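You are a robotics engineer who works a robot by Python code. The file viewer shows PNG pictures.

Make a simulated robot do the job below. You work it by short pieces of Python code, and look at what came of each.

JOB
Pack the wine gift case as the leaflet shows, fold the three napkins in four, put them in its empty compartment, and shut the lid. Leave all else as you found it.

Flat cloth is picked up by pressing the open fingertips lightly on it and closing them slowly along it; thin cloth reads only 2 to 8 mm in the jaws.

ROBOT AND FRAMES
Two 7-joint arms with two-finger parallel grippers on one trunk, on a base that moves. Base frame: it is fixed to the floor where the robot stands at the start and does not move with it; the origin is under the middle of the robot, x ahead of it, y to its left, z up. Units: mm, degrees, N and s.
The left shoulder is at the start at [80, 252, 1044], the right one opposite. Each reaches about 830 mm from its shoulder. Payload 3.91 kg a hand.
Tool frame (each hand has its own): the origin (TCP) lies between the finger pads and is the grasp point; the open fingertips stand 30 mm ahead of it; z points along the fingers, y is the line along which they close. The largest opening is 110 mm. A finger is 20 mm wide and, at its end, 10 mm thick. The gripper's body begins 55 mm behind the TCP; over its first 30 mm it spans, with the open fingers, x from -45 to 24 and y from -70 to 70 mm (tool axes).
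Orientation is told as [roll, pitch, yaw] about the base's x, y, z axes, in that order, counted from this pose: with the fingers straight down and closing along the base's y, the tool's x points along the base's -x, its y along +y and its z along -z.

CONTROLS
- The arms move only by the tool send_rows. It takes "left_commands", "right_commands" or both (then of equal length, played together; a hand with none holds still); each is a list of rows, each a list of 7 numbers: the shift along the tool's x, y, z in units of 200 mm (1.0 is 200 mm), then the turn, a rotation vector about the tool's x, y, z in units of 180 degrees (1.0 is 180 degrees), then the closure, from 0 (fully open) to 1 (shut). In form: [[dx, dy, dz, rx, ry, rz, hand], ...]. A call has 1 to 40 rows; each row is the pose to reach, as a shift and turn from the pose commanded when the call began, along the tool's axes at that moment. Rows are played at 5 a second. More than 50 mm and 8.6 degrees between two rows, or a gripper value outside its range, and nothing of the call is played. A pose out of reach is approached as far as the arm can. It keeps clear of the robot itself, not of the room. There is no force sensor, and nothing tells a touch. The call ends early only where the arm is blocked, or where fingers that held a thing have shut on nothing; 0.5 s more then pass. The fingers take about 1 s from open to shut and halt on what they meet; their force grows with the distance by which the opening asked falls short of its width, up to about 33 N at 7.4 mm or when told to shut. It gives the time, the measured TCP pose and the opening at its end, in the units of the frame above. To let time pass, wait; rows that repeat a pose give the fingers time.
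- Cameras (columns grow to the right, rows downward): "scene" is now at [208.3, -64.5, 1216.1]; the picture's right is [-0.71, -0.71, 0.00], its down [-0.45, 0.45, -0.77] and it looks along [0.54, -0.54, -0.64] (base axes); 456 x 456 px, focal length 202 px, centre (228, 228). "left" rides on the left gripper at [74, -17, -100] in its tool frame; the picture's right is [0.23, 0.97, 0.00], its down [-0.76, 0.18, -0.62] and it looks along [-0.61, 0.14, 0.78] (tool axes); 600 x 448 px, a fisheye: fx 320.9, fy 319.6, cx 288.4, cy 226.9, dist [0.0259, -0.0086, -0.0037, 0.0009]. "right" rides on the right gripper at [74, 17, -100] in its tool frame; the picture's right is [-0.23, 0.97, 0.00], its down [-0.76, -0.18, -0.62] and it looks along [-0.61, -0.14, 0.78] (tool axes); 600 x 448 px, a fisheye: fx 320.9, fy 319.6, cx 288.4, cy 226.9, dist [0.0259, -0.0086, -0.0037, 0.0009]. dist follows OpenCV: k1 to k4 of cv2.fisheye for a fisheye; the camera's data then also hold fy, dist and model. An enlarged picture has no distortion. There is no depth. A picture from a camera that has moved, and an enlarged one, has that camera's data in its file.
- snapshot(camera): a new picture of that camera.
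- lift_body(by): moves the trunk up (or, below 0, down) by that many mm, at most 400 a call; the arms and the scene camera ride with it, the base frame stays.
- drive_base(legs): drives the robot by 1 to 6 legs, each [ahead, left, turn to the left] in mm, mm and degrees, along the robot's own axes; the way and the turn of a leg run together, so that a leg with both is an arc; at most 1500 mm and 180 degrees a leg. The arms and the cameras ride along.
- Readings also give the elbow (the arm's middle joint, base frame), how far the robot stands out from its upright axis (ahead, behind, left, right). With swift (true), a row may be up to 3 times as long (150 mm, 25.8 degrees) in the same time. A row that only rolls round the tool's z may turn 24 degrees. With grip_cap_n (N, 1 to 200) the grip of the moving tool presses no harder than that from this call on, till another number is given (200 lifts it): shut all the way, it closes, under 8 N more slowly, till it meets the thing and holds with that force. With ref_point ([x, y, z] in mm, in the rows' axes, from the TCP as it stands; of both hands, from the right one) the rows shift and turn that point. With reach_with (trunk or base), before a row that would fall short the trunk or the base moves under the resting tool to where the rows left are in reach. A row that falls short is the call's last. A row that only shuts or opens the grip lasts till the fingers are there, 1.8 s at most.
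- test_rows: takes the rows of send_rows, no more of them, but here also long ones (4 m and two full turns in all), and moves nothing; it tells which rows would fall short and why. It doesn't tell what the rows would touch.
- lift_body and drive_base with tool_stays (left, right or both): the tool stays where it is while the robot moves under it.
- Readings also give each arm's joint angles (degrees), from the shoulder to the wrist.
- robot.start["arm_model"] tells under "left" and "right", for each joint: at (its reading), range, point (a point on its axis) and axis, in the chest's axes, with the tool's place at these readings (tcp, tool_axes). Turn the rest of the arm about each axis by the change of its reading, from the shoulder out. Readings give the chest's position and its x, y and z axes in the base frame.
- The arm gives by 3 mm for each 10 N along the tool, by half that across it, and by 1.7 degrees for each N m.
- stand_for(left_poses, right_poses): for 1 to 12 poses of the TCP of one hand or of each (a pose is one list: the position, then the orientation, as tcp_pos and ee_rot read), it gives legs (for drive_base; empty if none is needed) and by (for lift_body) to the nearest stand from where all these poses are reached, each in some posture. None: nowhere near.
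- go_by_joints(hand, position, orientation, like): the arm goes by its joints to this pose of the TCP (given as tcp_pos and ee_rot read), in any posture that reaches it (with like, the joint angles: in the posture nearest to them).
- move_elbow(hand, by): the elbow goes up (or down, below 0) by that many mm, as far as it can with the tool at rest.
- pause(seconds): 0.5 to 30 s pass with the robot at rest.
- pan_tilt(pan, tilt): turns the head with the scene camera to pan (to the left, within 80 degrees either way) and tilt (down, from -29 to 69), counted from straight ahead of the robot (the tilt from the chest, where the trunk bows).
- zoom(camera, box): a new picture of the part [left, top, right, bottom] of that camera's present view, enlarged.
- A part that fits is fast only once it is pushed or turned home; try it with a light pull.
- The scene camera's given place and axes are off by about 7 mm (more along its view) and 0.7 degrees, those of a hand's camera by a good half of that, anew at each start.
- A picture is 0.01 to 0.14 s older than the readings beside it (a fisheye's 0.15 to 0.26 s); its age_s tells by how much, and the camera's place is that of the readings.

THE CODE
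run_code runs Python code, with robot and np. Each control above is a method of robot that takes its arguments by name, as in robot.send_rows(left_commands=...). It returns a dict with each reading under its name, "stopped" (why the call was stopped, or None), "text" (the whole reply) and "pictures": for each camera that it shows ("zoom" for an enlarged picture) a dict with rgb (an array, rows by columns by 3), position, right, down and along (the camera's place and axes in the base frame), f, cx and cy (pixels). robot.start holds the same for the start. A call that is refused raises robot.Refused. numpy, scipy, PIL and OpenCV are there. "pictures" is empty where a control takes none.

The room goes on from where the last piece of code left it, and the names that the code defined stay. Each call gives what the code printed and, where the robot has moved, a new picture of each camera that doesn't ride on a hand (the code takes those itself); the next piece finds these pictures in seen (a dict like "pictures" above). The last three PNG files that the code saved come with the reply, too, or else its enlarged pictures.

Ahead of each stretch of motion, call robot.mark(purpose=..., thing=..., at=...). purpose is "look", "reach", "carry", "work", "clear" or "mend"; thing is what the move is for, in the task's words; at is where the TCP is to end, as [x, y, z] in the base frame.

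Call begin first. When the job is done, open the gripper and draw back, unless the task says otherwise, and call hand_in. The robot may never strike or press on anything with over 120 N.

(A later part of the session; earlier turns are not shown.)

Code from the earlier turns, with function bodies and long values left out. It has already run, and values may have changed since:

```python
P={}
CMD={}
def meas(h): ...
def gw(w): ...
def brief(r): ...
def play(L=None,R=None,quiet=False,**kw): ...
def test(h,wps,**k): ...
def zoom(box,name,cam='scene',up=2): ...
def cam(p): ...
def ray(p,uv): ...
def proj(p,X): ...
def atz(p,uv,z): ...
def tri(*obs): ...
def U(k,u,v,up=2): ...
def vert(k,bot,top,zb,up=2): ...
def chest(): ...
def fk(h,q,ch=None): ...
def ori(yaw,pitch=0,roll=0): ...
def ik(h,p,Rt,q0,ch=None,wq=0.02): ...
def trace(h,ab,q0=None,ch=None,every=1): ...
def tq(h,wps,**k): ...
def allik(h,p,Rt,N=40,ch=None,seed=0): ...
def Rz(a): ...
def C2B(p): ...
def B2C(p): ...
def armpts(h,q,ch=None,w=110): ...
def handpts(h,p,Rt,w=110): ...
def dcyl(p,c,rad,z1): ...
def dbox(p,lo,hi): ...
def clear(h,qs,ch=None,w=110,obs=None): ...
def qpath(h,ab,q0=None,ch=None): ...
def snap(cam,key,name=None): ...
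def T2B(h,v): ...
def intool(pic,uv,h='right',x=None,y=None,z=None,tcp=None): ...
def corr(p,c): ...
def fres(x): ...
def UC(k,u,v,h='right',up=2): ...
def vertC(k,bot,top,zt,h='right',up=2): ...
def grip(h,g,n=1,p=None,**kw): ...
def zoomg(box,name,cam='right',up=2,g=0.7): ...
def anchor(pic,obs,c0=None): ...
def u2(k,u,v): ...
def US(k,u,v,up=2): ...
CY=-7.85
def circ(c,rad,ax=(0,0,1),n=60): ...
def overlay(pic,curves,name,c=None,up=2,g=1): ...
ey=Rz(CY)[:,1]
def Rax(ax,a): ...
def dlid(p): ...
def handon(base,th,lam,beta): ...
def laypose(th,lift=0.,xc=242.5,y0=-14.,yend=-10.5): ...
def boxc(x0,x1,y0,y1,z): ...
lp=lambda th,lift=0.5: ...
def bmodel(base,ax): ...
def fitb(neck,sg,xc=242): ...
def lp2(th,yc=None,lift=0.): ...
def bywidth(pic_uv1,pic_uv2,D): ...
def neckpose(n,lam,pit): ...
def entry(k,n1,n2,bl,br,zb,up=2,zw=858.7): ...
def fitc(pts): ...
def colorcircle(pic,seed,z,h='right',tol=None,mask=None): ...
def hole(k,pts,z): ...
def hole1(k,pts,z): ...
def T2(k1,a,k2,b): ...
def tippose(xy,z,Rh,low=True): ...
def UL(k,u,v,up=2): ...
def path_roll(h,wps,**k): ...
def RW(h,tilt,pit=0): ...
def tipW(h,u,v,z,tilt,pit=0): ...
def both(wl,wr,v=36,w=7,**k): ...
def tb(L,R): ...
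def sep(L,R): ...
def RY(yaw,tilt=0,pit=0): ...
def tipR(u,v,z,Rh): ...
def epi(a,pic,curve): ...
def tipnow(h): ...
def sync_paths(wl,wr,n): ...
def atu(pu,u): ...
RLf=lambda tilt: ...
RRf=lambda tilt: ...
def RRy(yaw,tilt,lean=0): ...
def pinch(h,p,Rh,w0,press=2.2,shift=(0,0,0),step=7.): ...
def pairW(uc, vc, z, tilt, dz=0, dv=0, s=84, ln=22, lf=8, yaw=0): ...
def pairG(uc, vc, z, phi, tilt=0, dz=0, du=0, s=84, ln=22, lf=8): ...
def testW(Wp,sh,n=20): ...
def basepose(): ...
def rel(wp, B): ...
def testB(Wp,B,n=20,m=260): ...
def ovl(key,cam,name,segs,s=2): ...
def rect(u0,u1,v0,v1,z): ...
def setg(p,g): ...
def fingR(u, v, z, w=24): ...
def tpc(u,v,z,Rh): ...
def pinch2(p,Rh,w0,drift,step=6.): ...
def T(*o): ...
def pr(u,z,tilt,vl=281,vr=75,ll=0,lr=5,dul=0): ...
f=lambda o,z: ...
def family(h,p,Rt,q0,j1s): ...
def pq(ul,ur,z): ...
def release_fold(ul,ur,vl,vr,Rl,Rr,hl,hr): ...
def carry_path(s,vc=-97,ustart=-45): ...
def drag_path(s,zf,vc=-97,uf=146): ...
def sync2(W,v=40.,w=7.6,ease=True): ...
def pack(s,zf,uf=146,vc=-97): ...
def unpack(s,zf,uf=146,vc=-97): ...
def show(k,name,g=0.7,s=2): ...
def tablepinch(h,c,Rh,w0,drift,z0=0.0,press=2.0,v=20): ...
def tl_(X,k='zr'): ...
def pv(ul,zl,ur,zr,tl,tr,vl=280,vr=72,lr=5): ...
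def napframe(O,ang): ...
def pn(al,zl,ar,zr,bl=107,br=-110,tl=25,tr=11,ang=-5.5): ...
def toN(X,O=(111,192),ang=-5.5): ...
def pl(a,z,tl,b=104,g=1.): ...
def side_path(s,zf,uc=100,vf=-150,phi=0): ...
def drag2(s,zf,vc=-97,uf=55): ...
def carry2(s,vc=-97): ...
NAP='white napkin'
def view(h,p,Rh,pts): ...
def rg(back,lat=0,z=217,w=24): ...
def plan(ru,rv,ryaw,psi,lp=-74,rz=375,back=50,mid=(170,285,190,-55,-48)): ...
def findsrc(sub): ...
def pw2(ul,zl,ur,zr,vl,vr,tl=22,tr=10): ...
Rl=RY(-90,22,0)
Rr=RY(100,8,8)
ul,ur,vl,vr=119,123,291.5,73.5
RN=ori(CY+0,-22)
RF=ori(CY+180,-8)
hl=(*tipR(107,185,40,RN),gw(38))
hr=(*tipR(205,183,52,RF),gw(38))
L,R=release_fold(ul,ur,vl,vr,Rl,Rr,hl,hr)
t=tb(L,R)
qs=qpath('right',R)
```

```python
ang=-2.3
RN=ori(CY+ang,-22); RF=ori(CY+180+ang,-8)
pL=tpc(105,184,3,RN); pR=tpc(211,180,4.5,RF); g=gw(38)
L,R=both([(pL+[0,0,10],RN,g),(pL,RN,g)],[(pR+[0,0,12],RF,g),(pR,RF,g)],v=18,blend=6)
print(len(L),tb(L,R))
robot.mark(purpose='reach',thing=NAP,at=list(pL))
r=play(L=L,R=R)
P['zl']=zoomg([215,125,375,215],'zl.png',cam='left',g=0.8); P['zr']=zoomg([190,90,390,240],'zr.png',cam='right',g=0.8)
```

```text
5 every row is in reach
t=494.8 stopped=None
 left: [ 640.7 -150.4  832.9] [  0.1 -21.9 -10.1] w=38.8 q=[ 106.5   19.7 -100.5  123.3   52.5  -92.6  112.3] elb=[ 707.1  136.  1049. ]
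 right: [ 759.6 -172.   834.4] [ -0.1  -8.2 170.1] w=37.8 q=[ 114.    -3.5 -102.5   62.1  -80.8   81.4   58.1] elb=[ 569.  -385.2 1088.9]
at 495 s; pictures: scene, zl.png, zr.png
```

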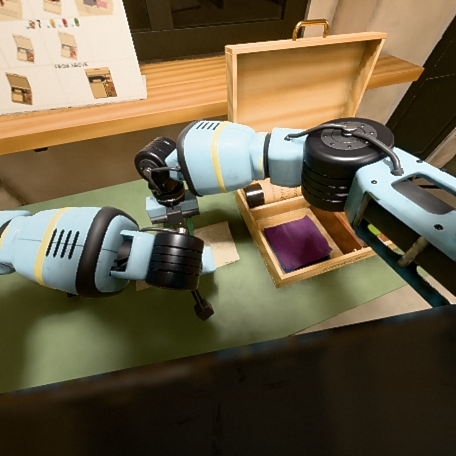

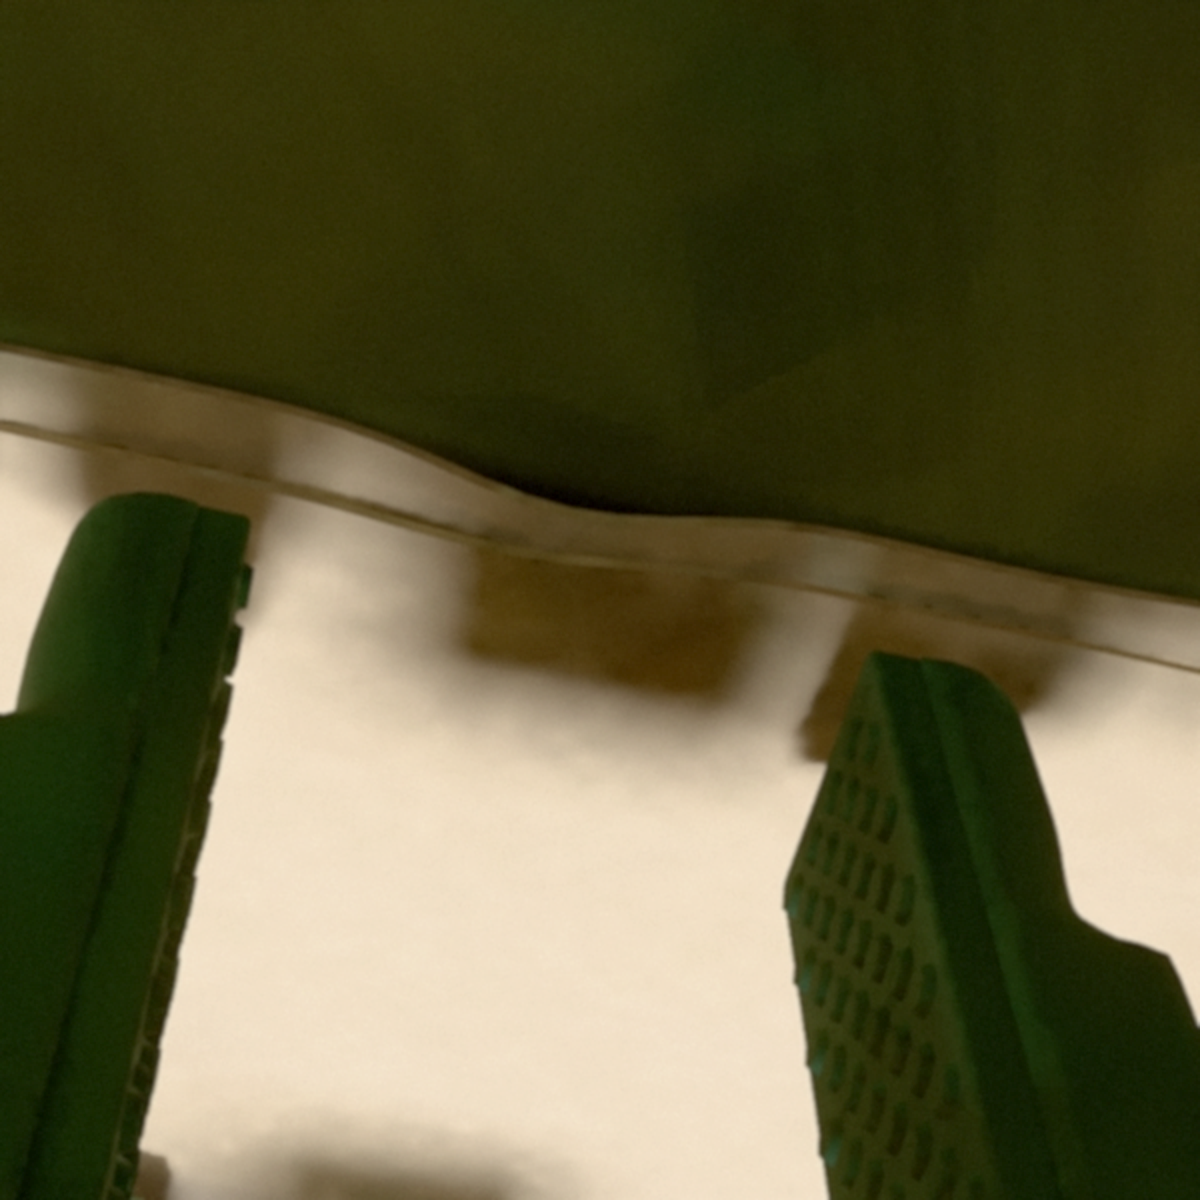

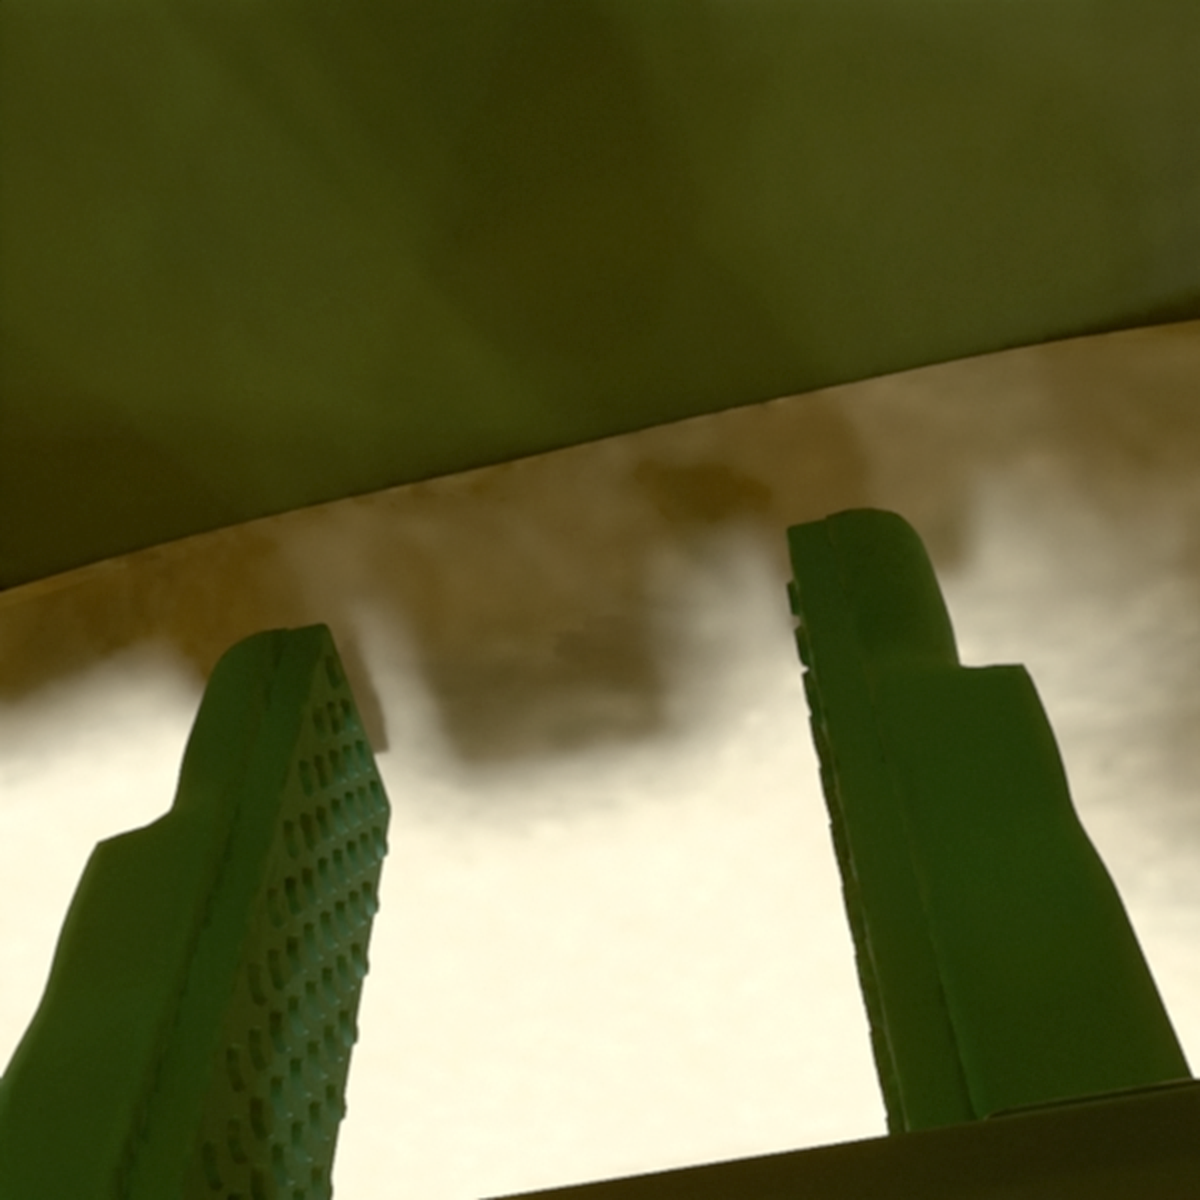

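```python
pL=tpc(102,184.1,-0.5,RN); pR=tpc(211,180,1.2,RF)
r=play(L=[(tpc(102,184.1,2.5,RN),RN,g),(pL,RN,g)],R=[(tpc(211,180,3,RF),RF,g),(pR,RF,g)],quiet=True)
print(meas('left')[0]-pL,meas('right')[0]-pR)
P['zl']=zoomg([215,125,375,215],'zl.png',cam='left',g=0.8)
```

```text
[-1.2  0.1  1.4] [-0.8  0.3  2.8]
at 496 s; pictures: scene, zl.png
```

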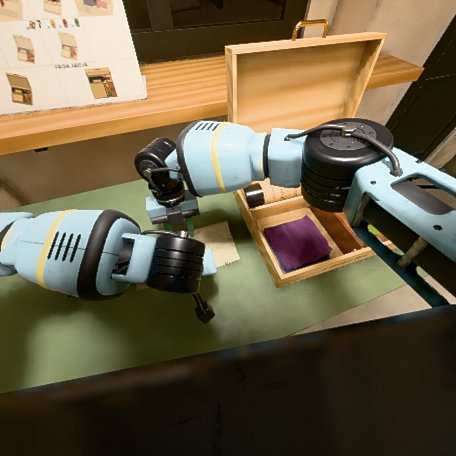

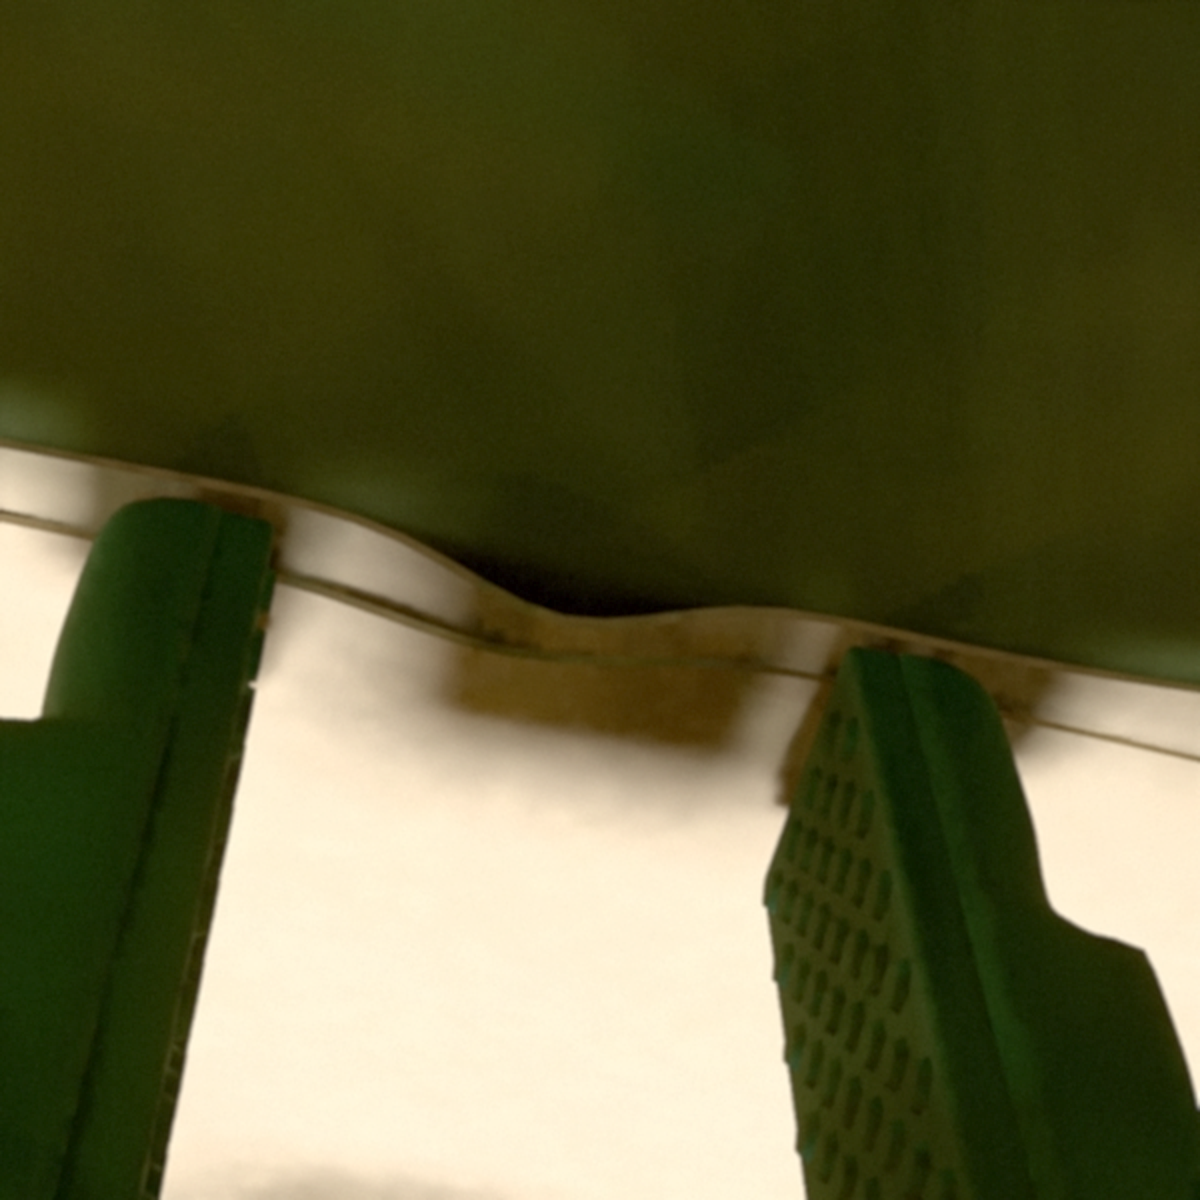

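```python
robot.mark(purpose='work',thing=NAP,at=list(pL))
r=play(L=pinch2(pL,RN,37,-ey),R=pinch2(pR,RF,37,-ey))
P['zl']=zoomg([215,110,375,230],'zl.png',cam='left',g=0.7); P['zr']=zoomg([190,90,390,240],'zr.png',cam='right',g=0.7)
```

```text
t=497.4 stopped=None
 left: [ 636.6 -157.2  831.3] [  0.1 -22.4 -10.2] w=4.3 q=[ 106.5   18.1 -101.3  122.5   52.   -92.6  113.3] elb=[ 707.   127.  1049.9]
 right: [ 759.4 -177.   833.6] [ -0.1  -8.  169.9] w=1.8 q=[ 113.8   -2.7 -102.7   62.6  -81.    81.1   58. ] elb=[ 567.9 -390.  1090.1]
off cmd right [0.  2.1 2.5]
at 498 s; pictures: scene, zl.png, zr.png
```

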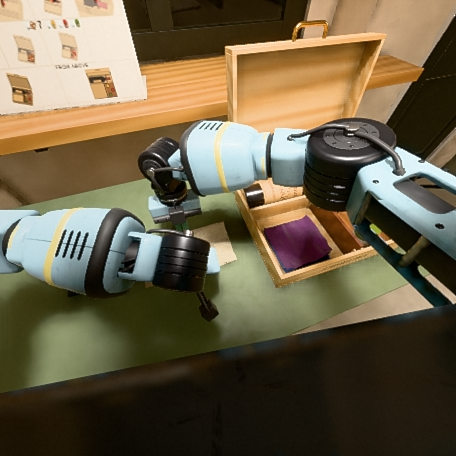

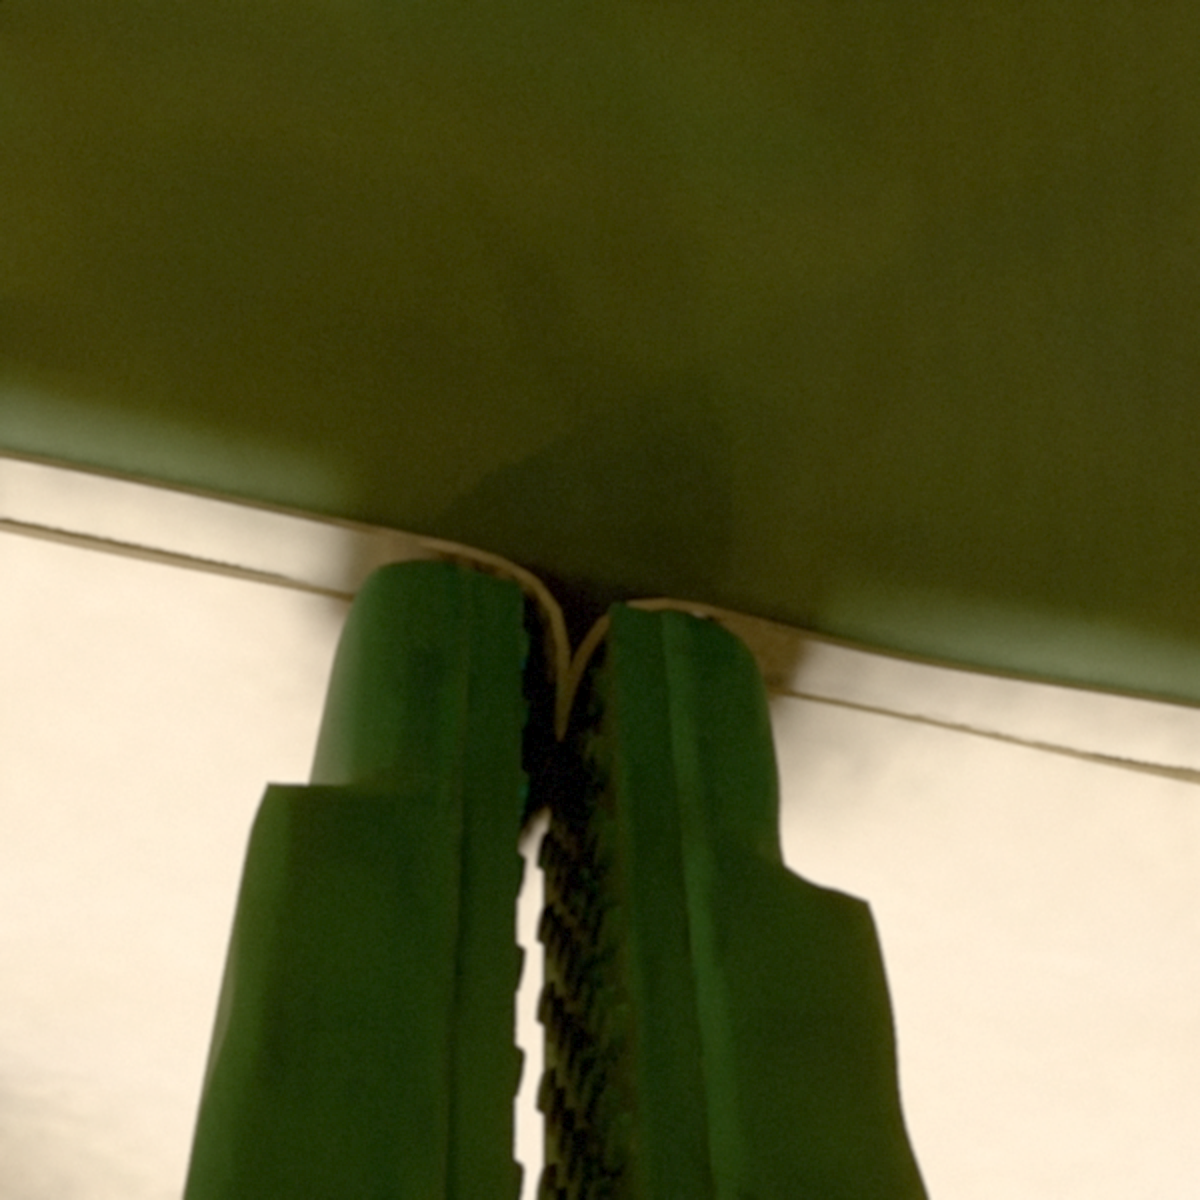

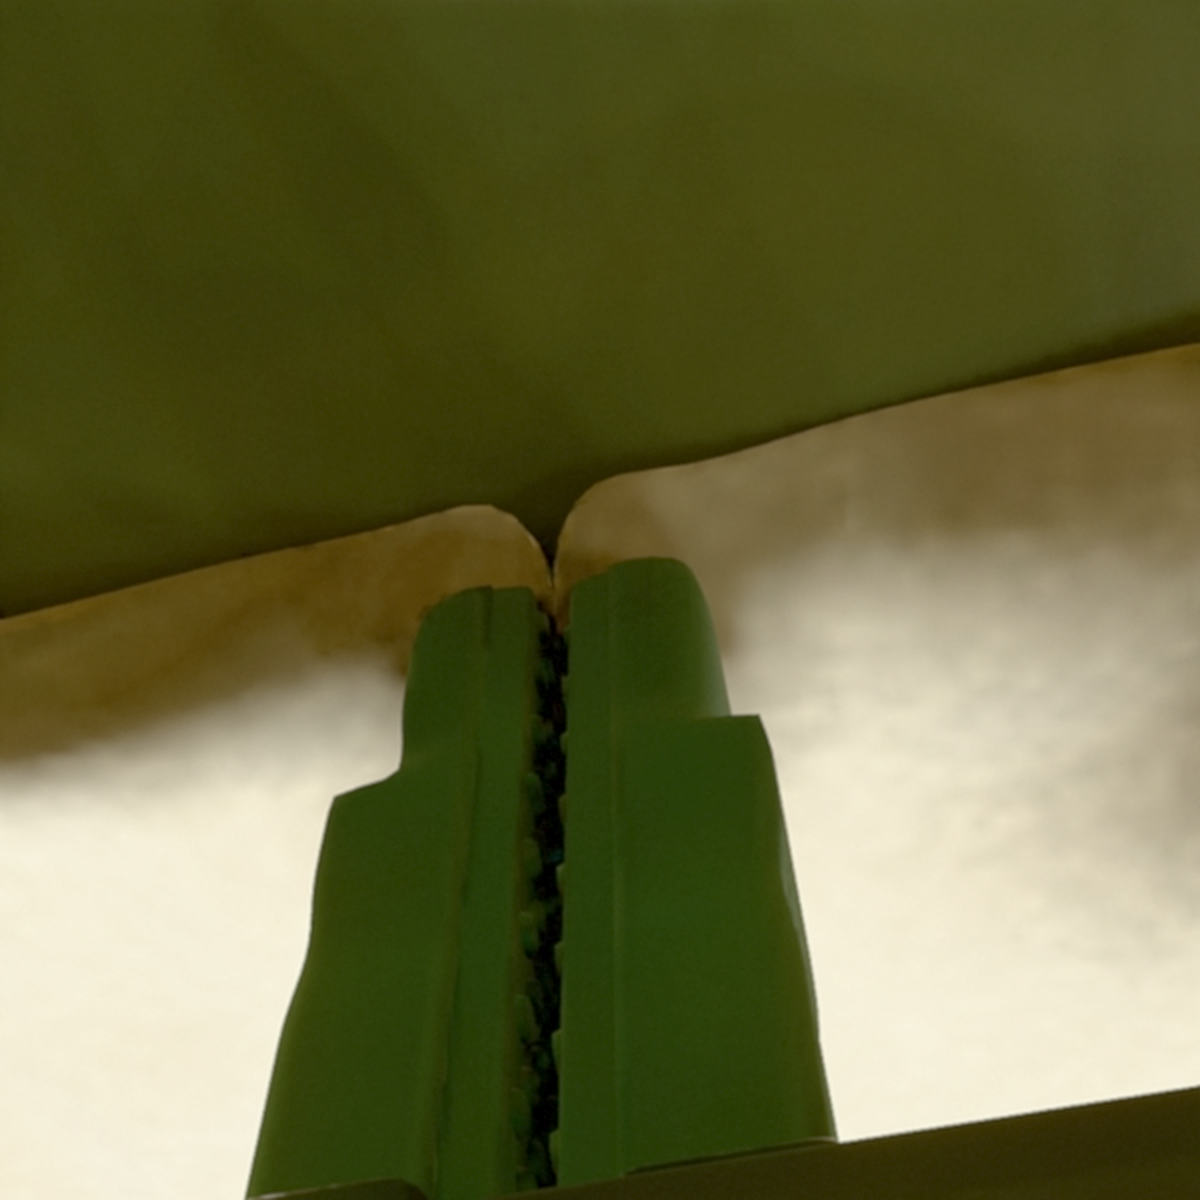

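```python
print(tipnow('left'),tipnow('right'))
s=109.
W=[pairG(156.5,174,45,-2.3,s=s),pairG(155,170,140,-4,s=s)]
L,R=sync2(W,v=24); print(len(L),sep(L,R),tb(L,R))
robot.mark(purpose='work',thing=NAP,at=list(W[-1][0][0]))
r=play(L=L,R=R)
P['zl']=zoomg([210,15,380,185],'zl.png',cam='left',g=0.7); P['zr']=zoomg([200,25,370,195],'zr.png',cam='right',g=0.7); P['z0']=zoom([250,190,360,300],'z0.png')
```

```text
[102.  177.2   3.2] [211.  173.1   2.6]
8 [109. 109. 109. 109. 109. 109. 109. 109.] every row is in reach
t=499.6 stopped=None
 left: [ 635.2 -160.3  967. ] [  0.  -22.  -11.7] w=4.2 q=[122.3  18.3 -89.1 126.2  74.  -97.8 111.2] elb=[ 714.1  124.8 1144.1]
 right: [ 756.9 -185.1  968.4] [  0.1  -7.9 168.2] w=1.8 q=[126.6   0.5 -96.4  67.8 -72.9  91.2  62. ] elb=[ 562.9 -406.9 1165.9]
at 502 s; pictures: scene, zl.png, zr.png, z0.png
```

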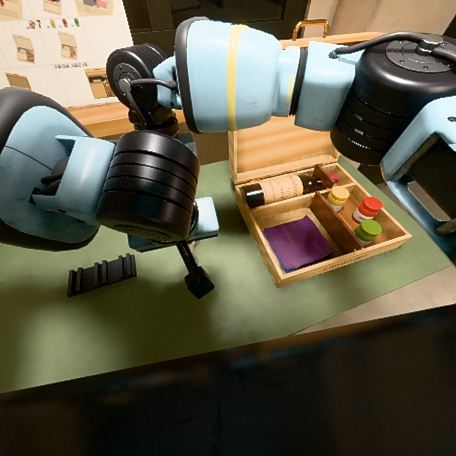

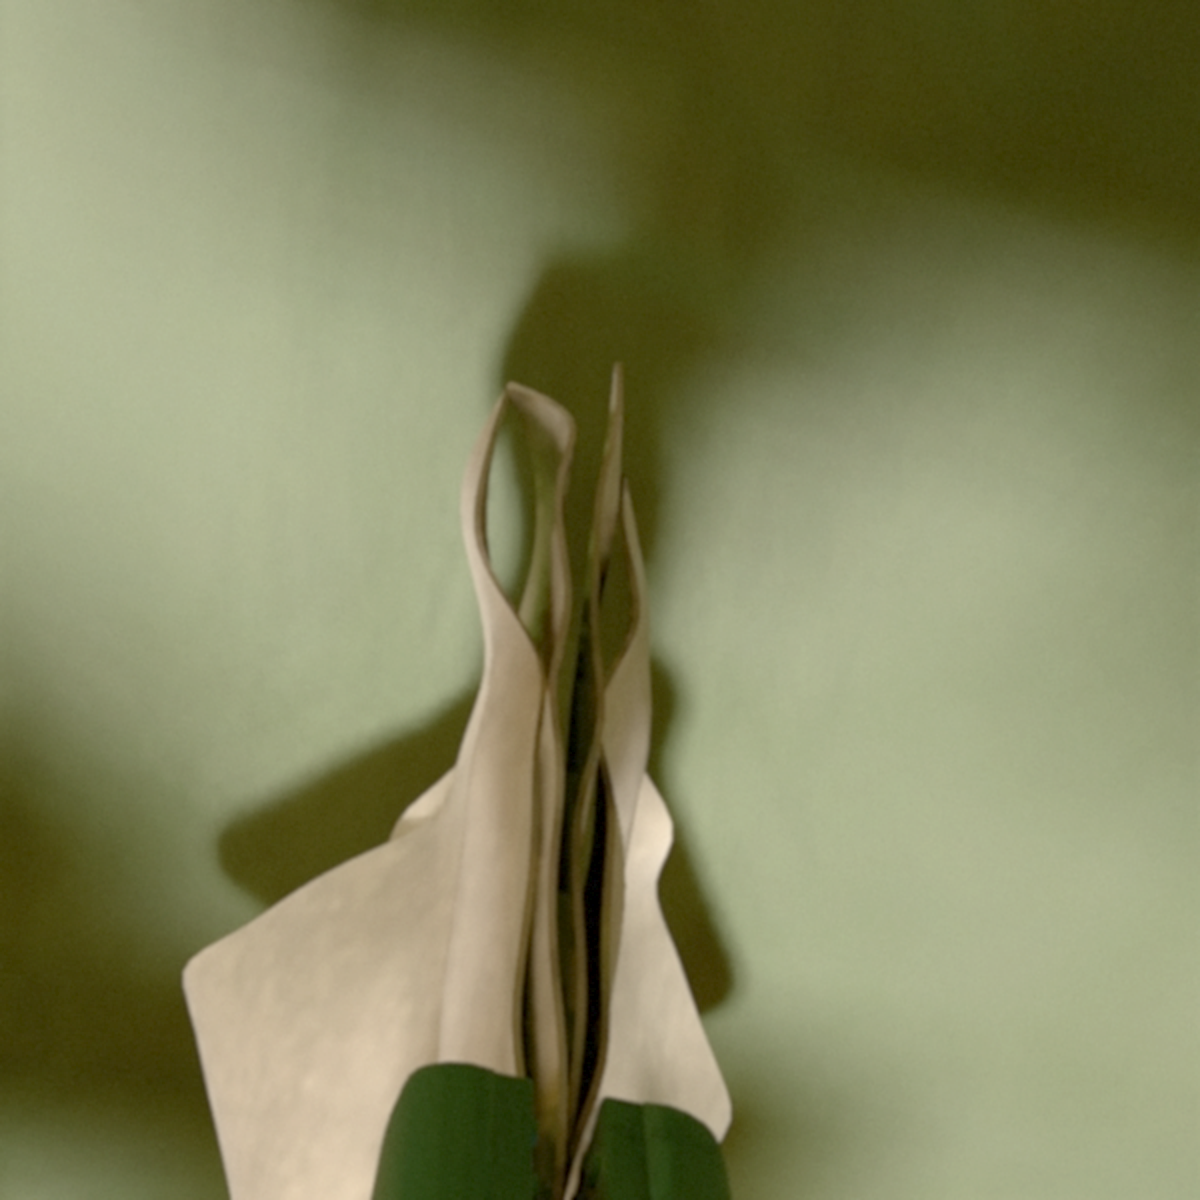

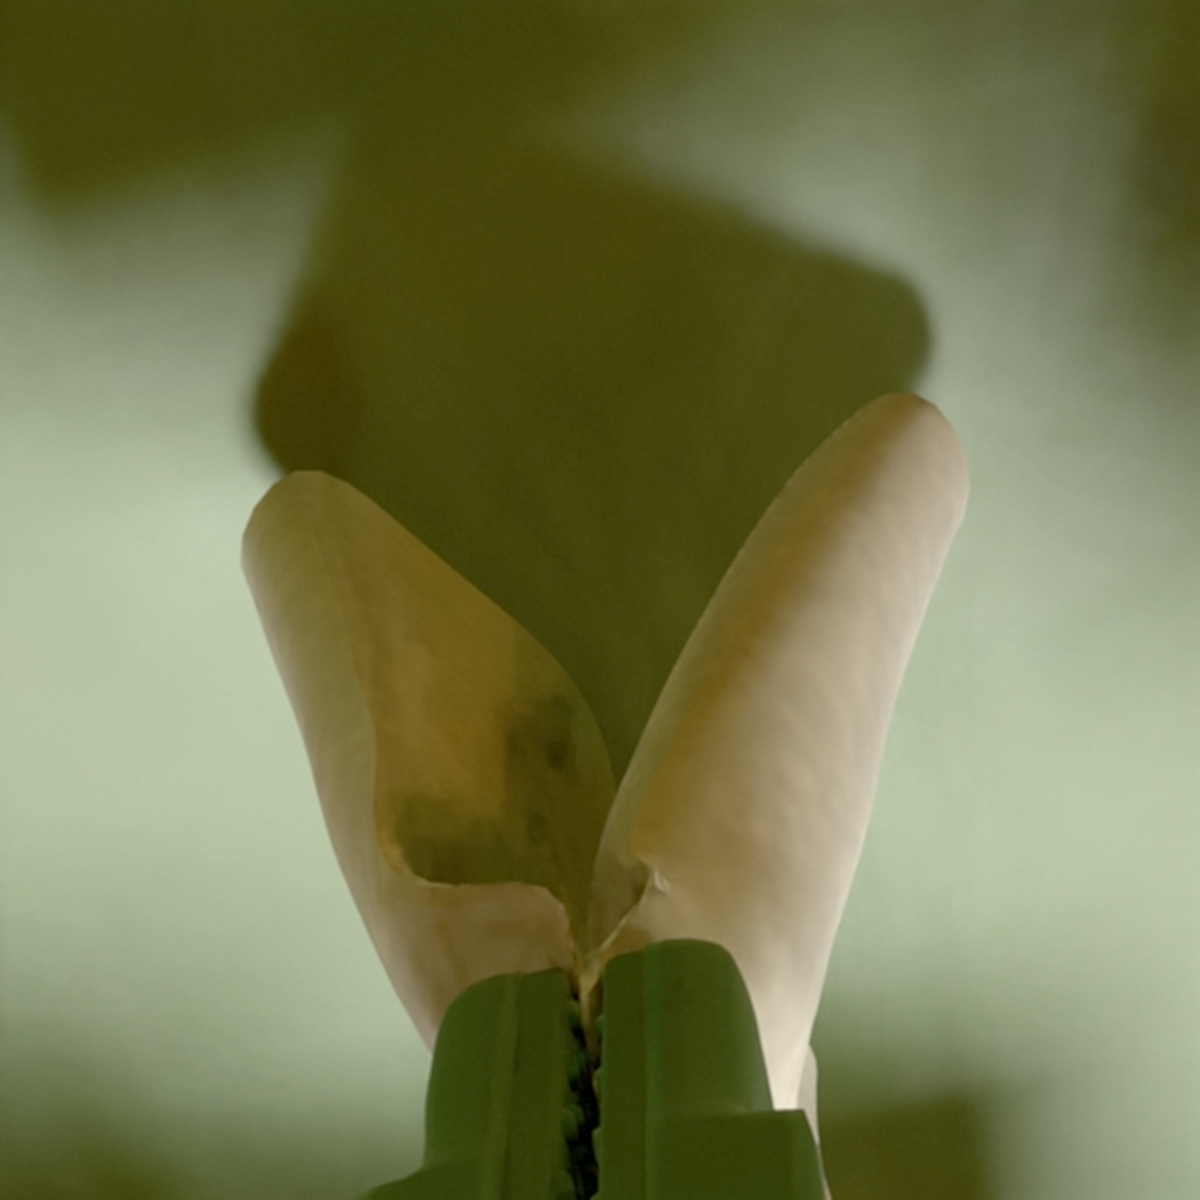

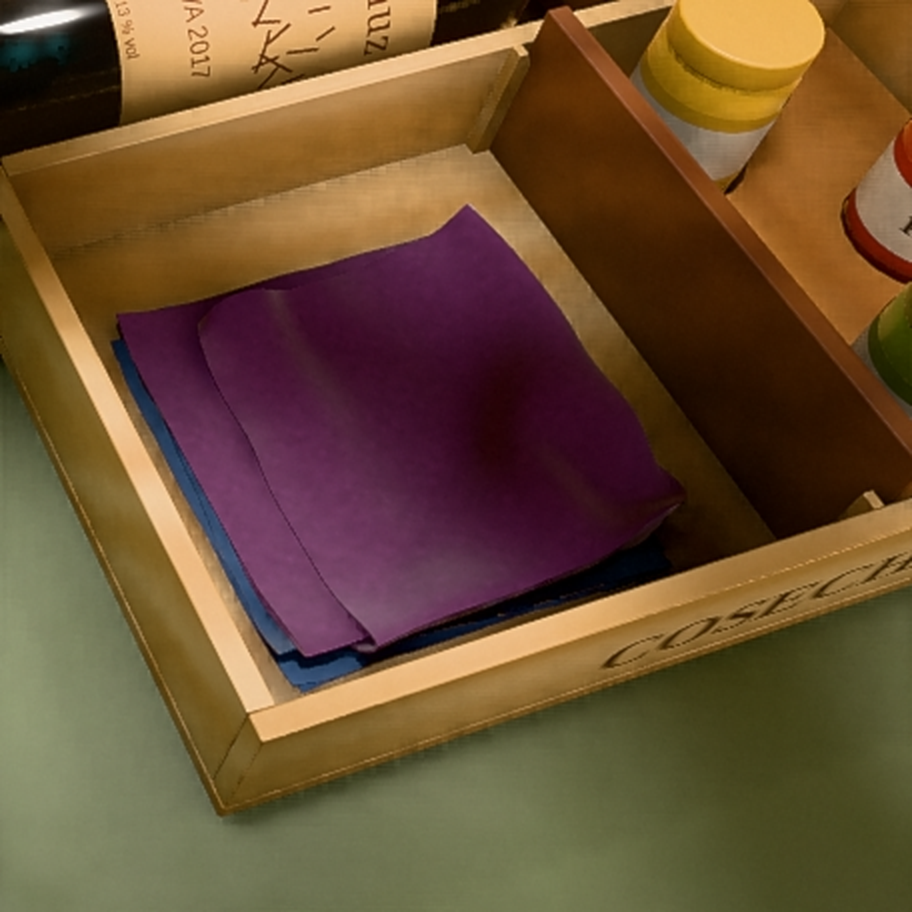

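```python
L,R=sync2(carry_path(109,-98)); qr=qpath('right',R); print([int(fk('right',q)[2][3][2]) for q in qr],np.round(qr)[:,6])
pack(109,40,uf=143,vc=-98); P['z0']=zoom([250,190,360,300],'z0.png')
```

```text
[1171, 1182, 1190, 1196, 1202, 1206, 1207, 1206, 1201, 1191, 1177, 1162, 1144, 1136, 1133] [ 66.  74.  83.  91.  99. 107. 114. 121. 126. 131. 135. 137. 138. 138. 138.]
15 [109. 109. 109. 109. 109. 108. 108. 109. 110. 109. 109. 109. 109. 109. 109.] every row is in reach
t=505.6 stopped=None
 left: [ 473.8 -347.5  959.1] [ -0.1 -22.5 -98.1] w=3.9 q=[117.6  -9.3 -87.1 106.5  77.6 -74.4  35.4] elb=[ 668.   -28.1 1118.2]
 right: [ 457.9 -469.7  960.2] [ 0.1 -8.  82.4] w=1.8 q=[ 137.7   84.9 -103.6  141.7  -78.8   86.4  137.9] elb=[ 202.1 -672.1 1132.8]
11 every row is in reach
t=508.4 stopped=None
 left: [ 662.9 -372.4  866.5] [ -5.6 -22.2 -95.8] w=3.9 q=[107.1  -3.3 -89.5  73.9  86.1 -66.2  -4.8] elb=[ 678.2    5.  1057.9]
 right: [ 645.5 -495.   868.1] [ 5.1 -8.1 81.6] w=1.8 q=[ 124.2   52.8 -109.4   98.9  -78.7   74.4  124.4] elb=[ 384.1 -640.9 1134. ]
at 508 s; pictures: scene, a.png, b.png, z0.png
```

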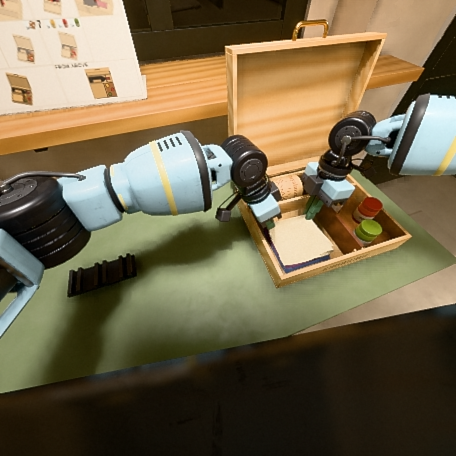

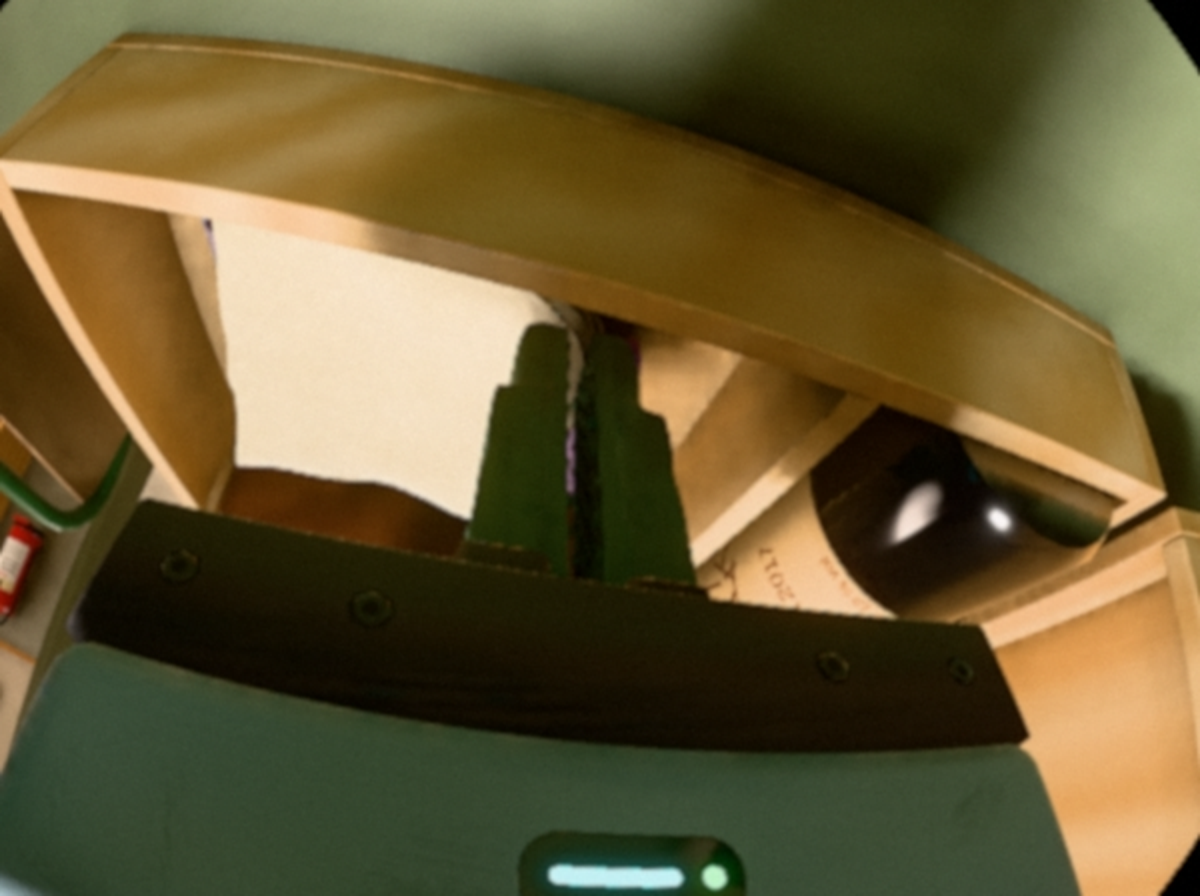

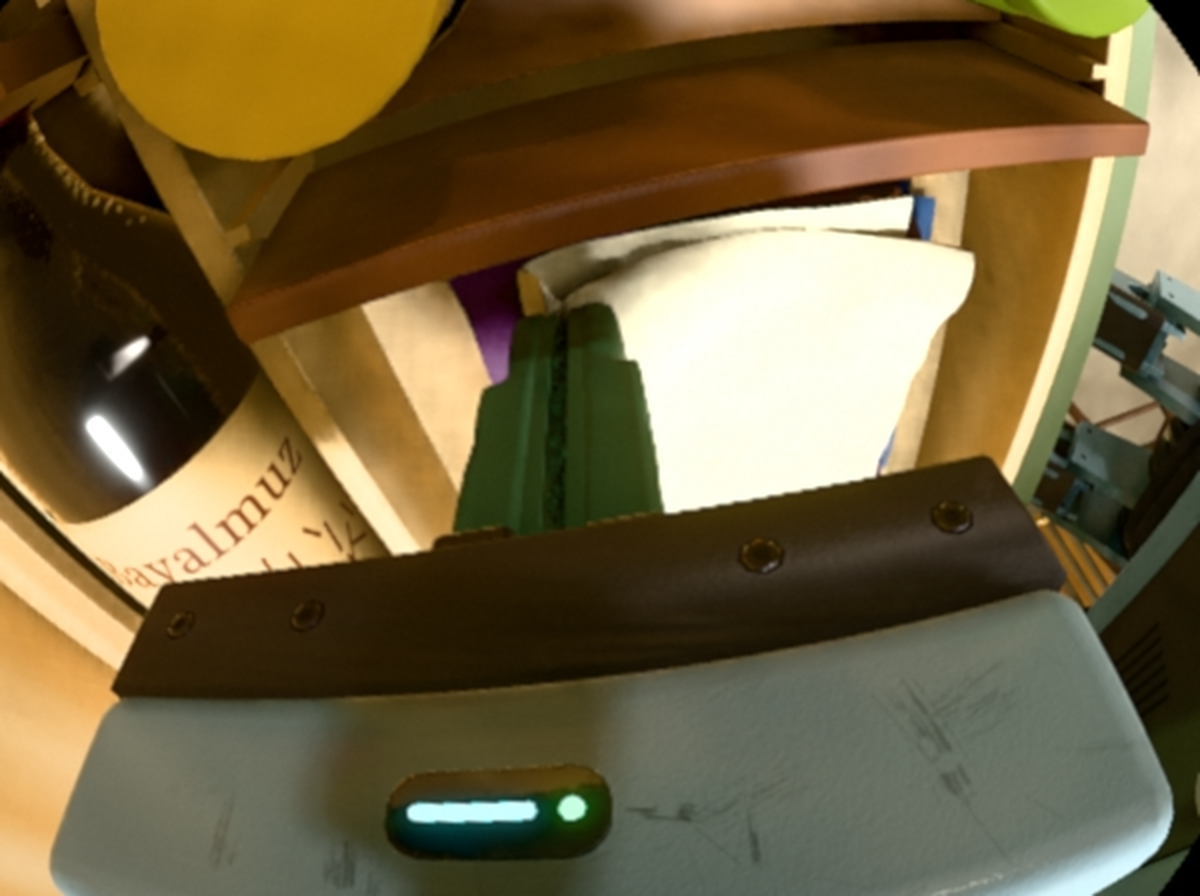

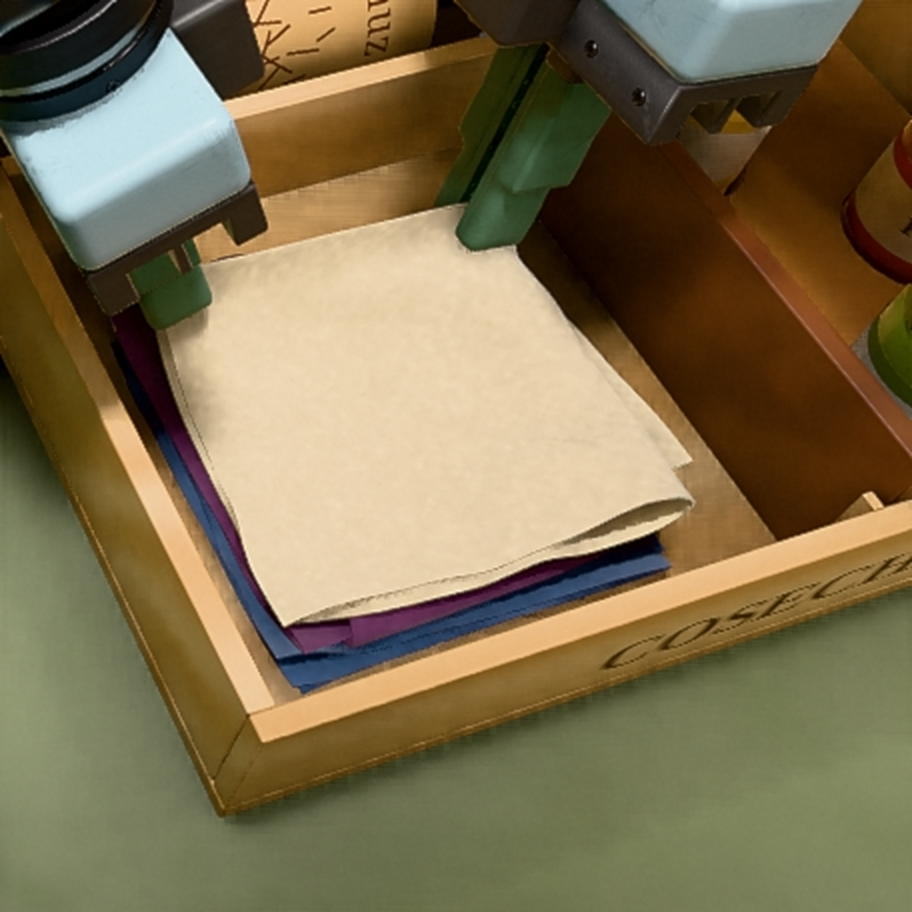

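```python
s=109; uf=143; vc=-98; zf=40
W=[setg(pairG(uf+du,vc,zf+dz,-90,-5,s=s),gw(w_)) for du,dz,w_ in ((0.5,1.2,11),(1.5,2.5,20))]
L=[a for a,b in W]; R=[b for a,b in W]
sv={h:dict(CMD[h]) for h in CMD}; CMD['left']=dict(zip('pRg',L[-1])); CMD['right']=dict(zip('pRg',R[-1]))
W=[setg(p,gw(20)) for p in [pairG(uf+9,vc,zf+12,-90,-4,s=s),pairG(uf+11,vc-2,zf+38,-90,-2,s=s)]]
W+=[((*tipR(142,-15,128,RY(-88,0,-20)),gw(24)),(*tipR(140,-156,125,RY(92,0,-8)),gw(26))),((*tipR(110,130,190,RY(-75,0,-16)),gw(32)),(*tipR(135,-165,205,RY(100,10,-8)),gw(36)))]
L2,R2=sync2(W,v=34); CMD.update(sv); L+=L2; R+=R2
t=tb(L,R); print(len(L),t)
robot.mark(purpose='clear',thing=NAP,at=list(R[-1][0]))
if 'every row' in t: r=play(L=L,R=R)
P['z0']=zoom([250,190,360,300],'z0.png'); P['z1']=zoom([215,5,425,215],'z1.png'); snap('right','r0'); ovl('r0','right','b.png',[])
```

```text
12 every row is in reach
t=511.3 stopped=None
 left: [ 648.1 -198.5 1017.6] [ -0.2 -15.8 -83. ] w=31.9 q=[124.8  22.7 -82.6 114.2  92.9 -82.2  25.8] elb=[ 711.9  151.1 1159.9]
 right: [ 629.  -505.6 1033.4] [-10.   -6.2  93.3] w=36.8 q=[ 141.1   62.8 -101.   110.2  -76.2   83.6  117.9] elb=[ 320.1 -657.9 1183.9]
at 511 s; pictures: scene, z0.png, z1.png, b.png
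```

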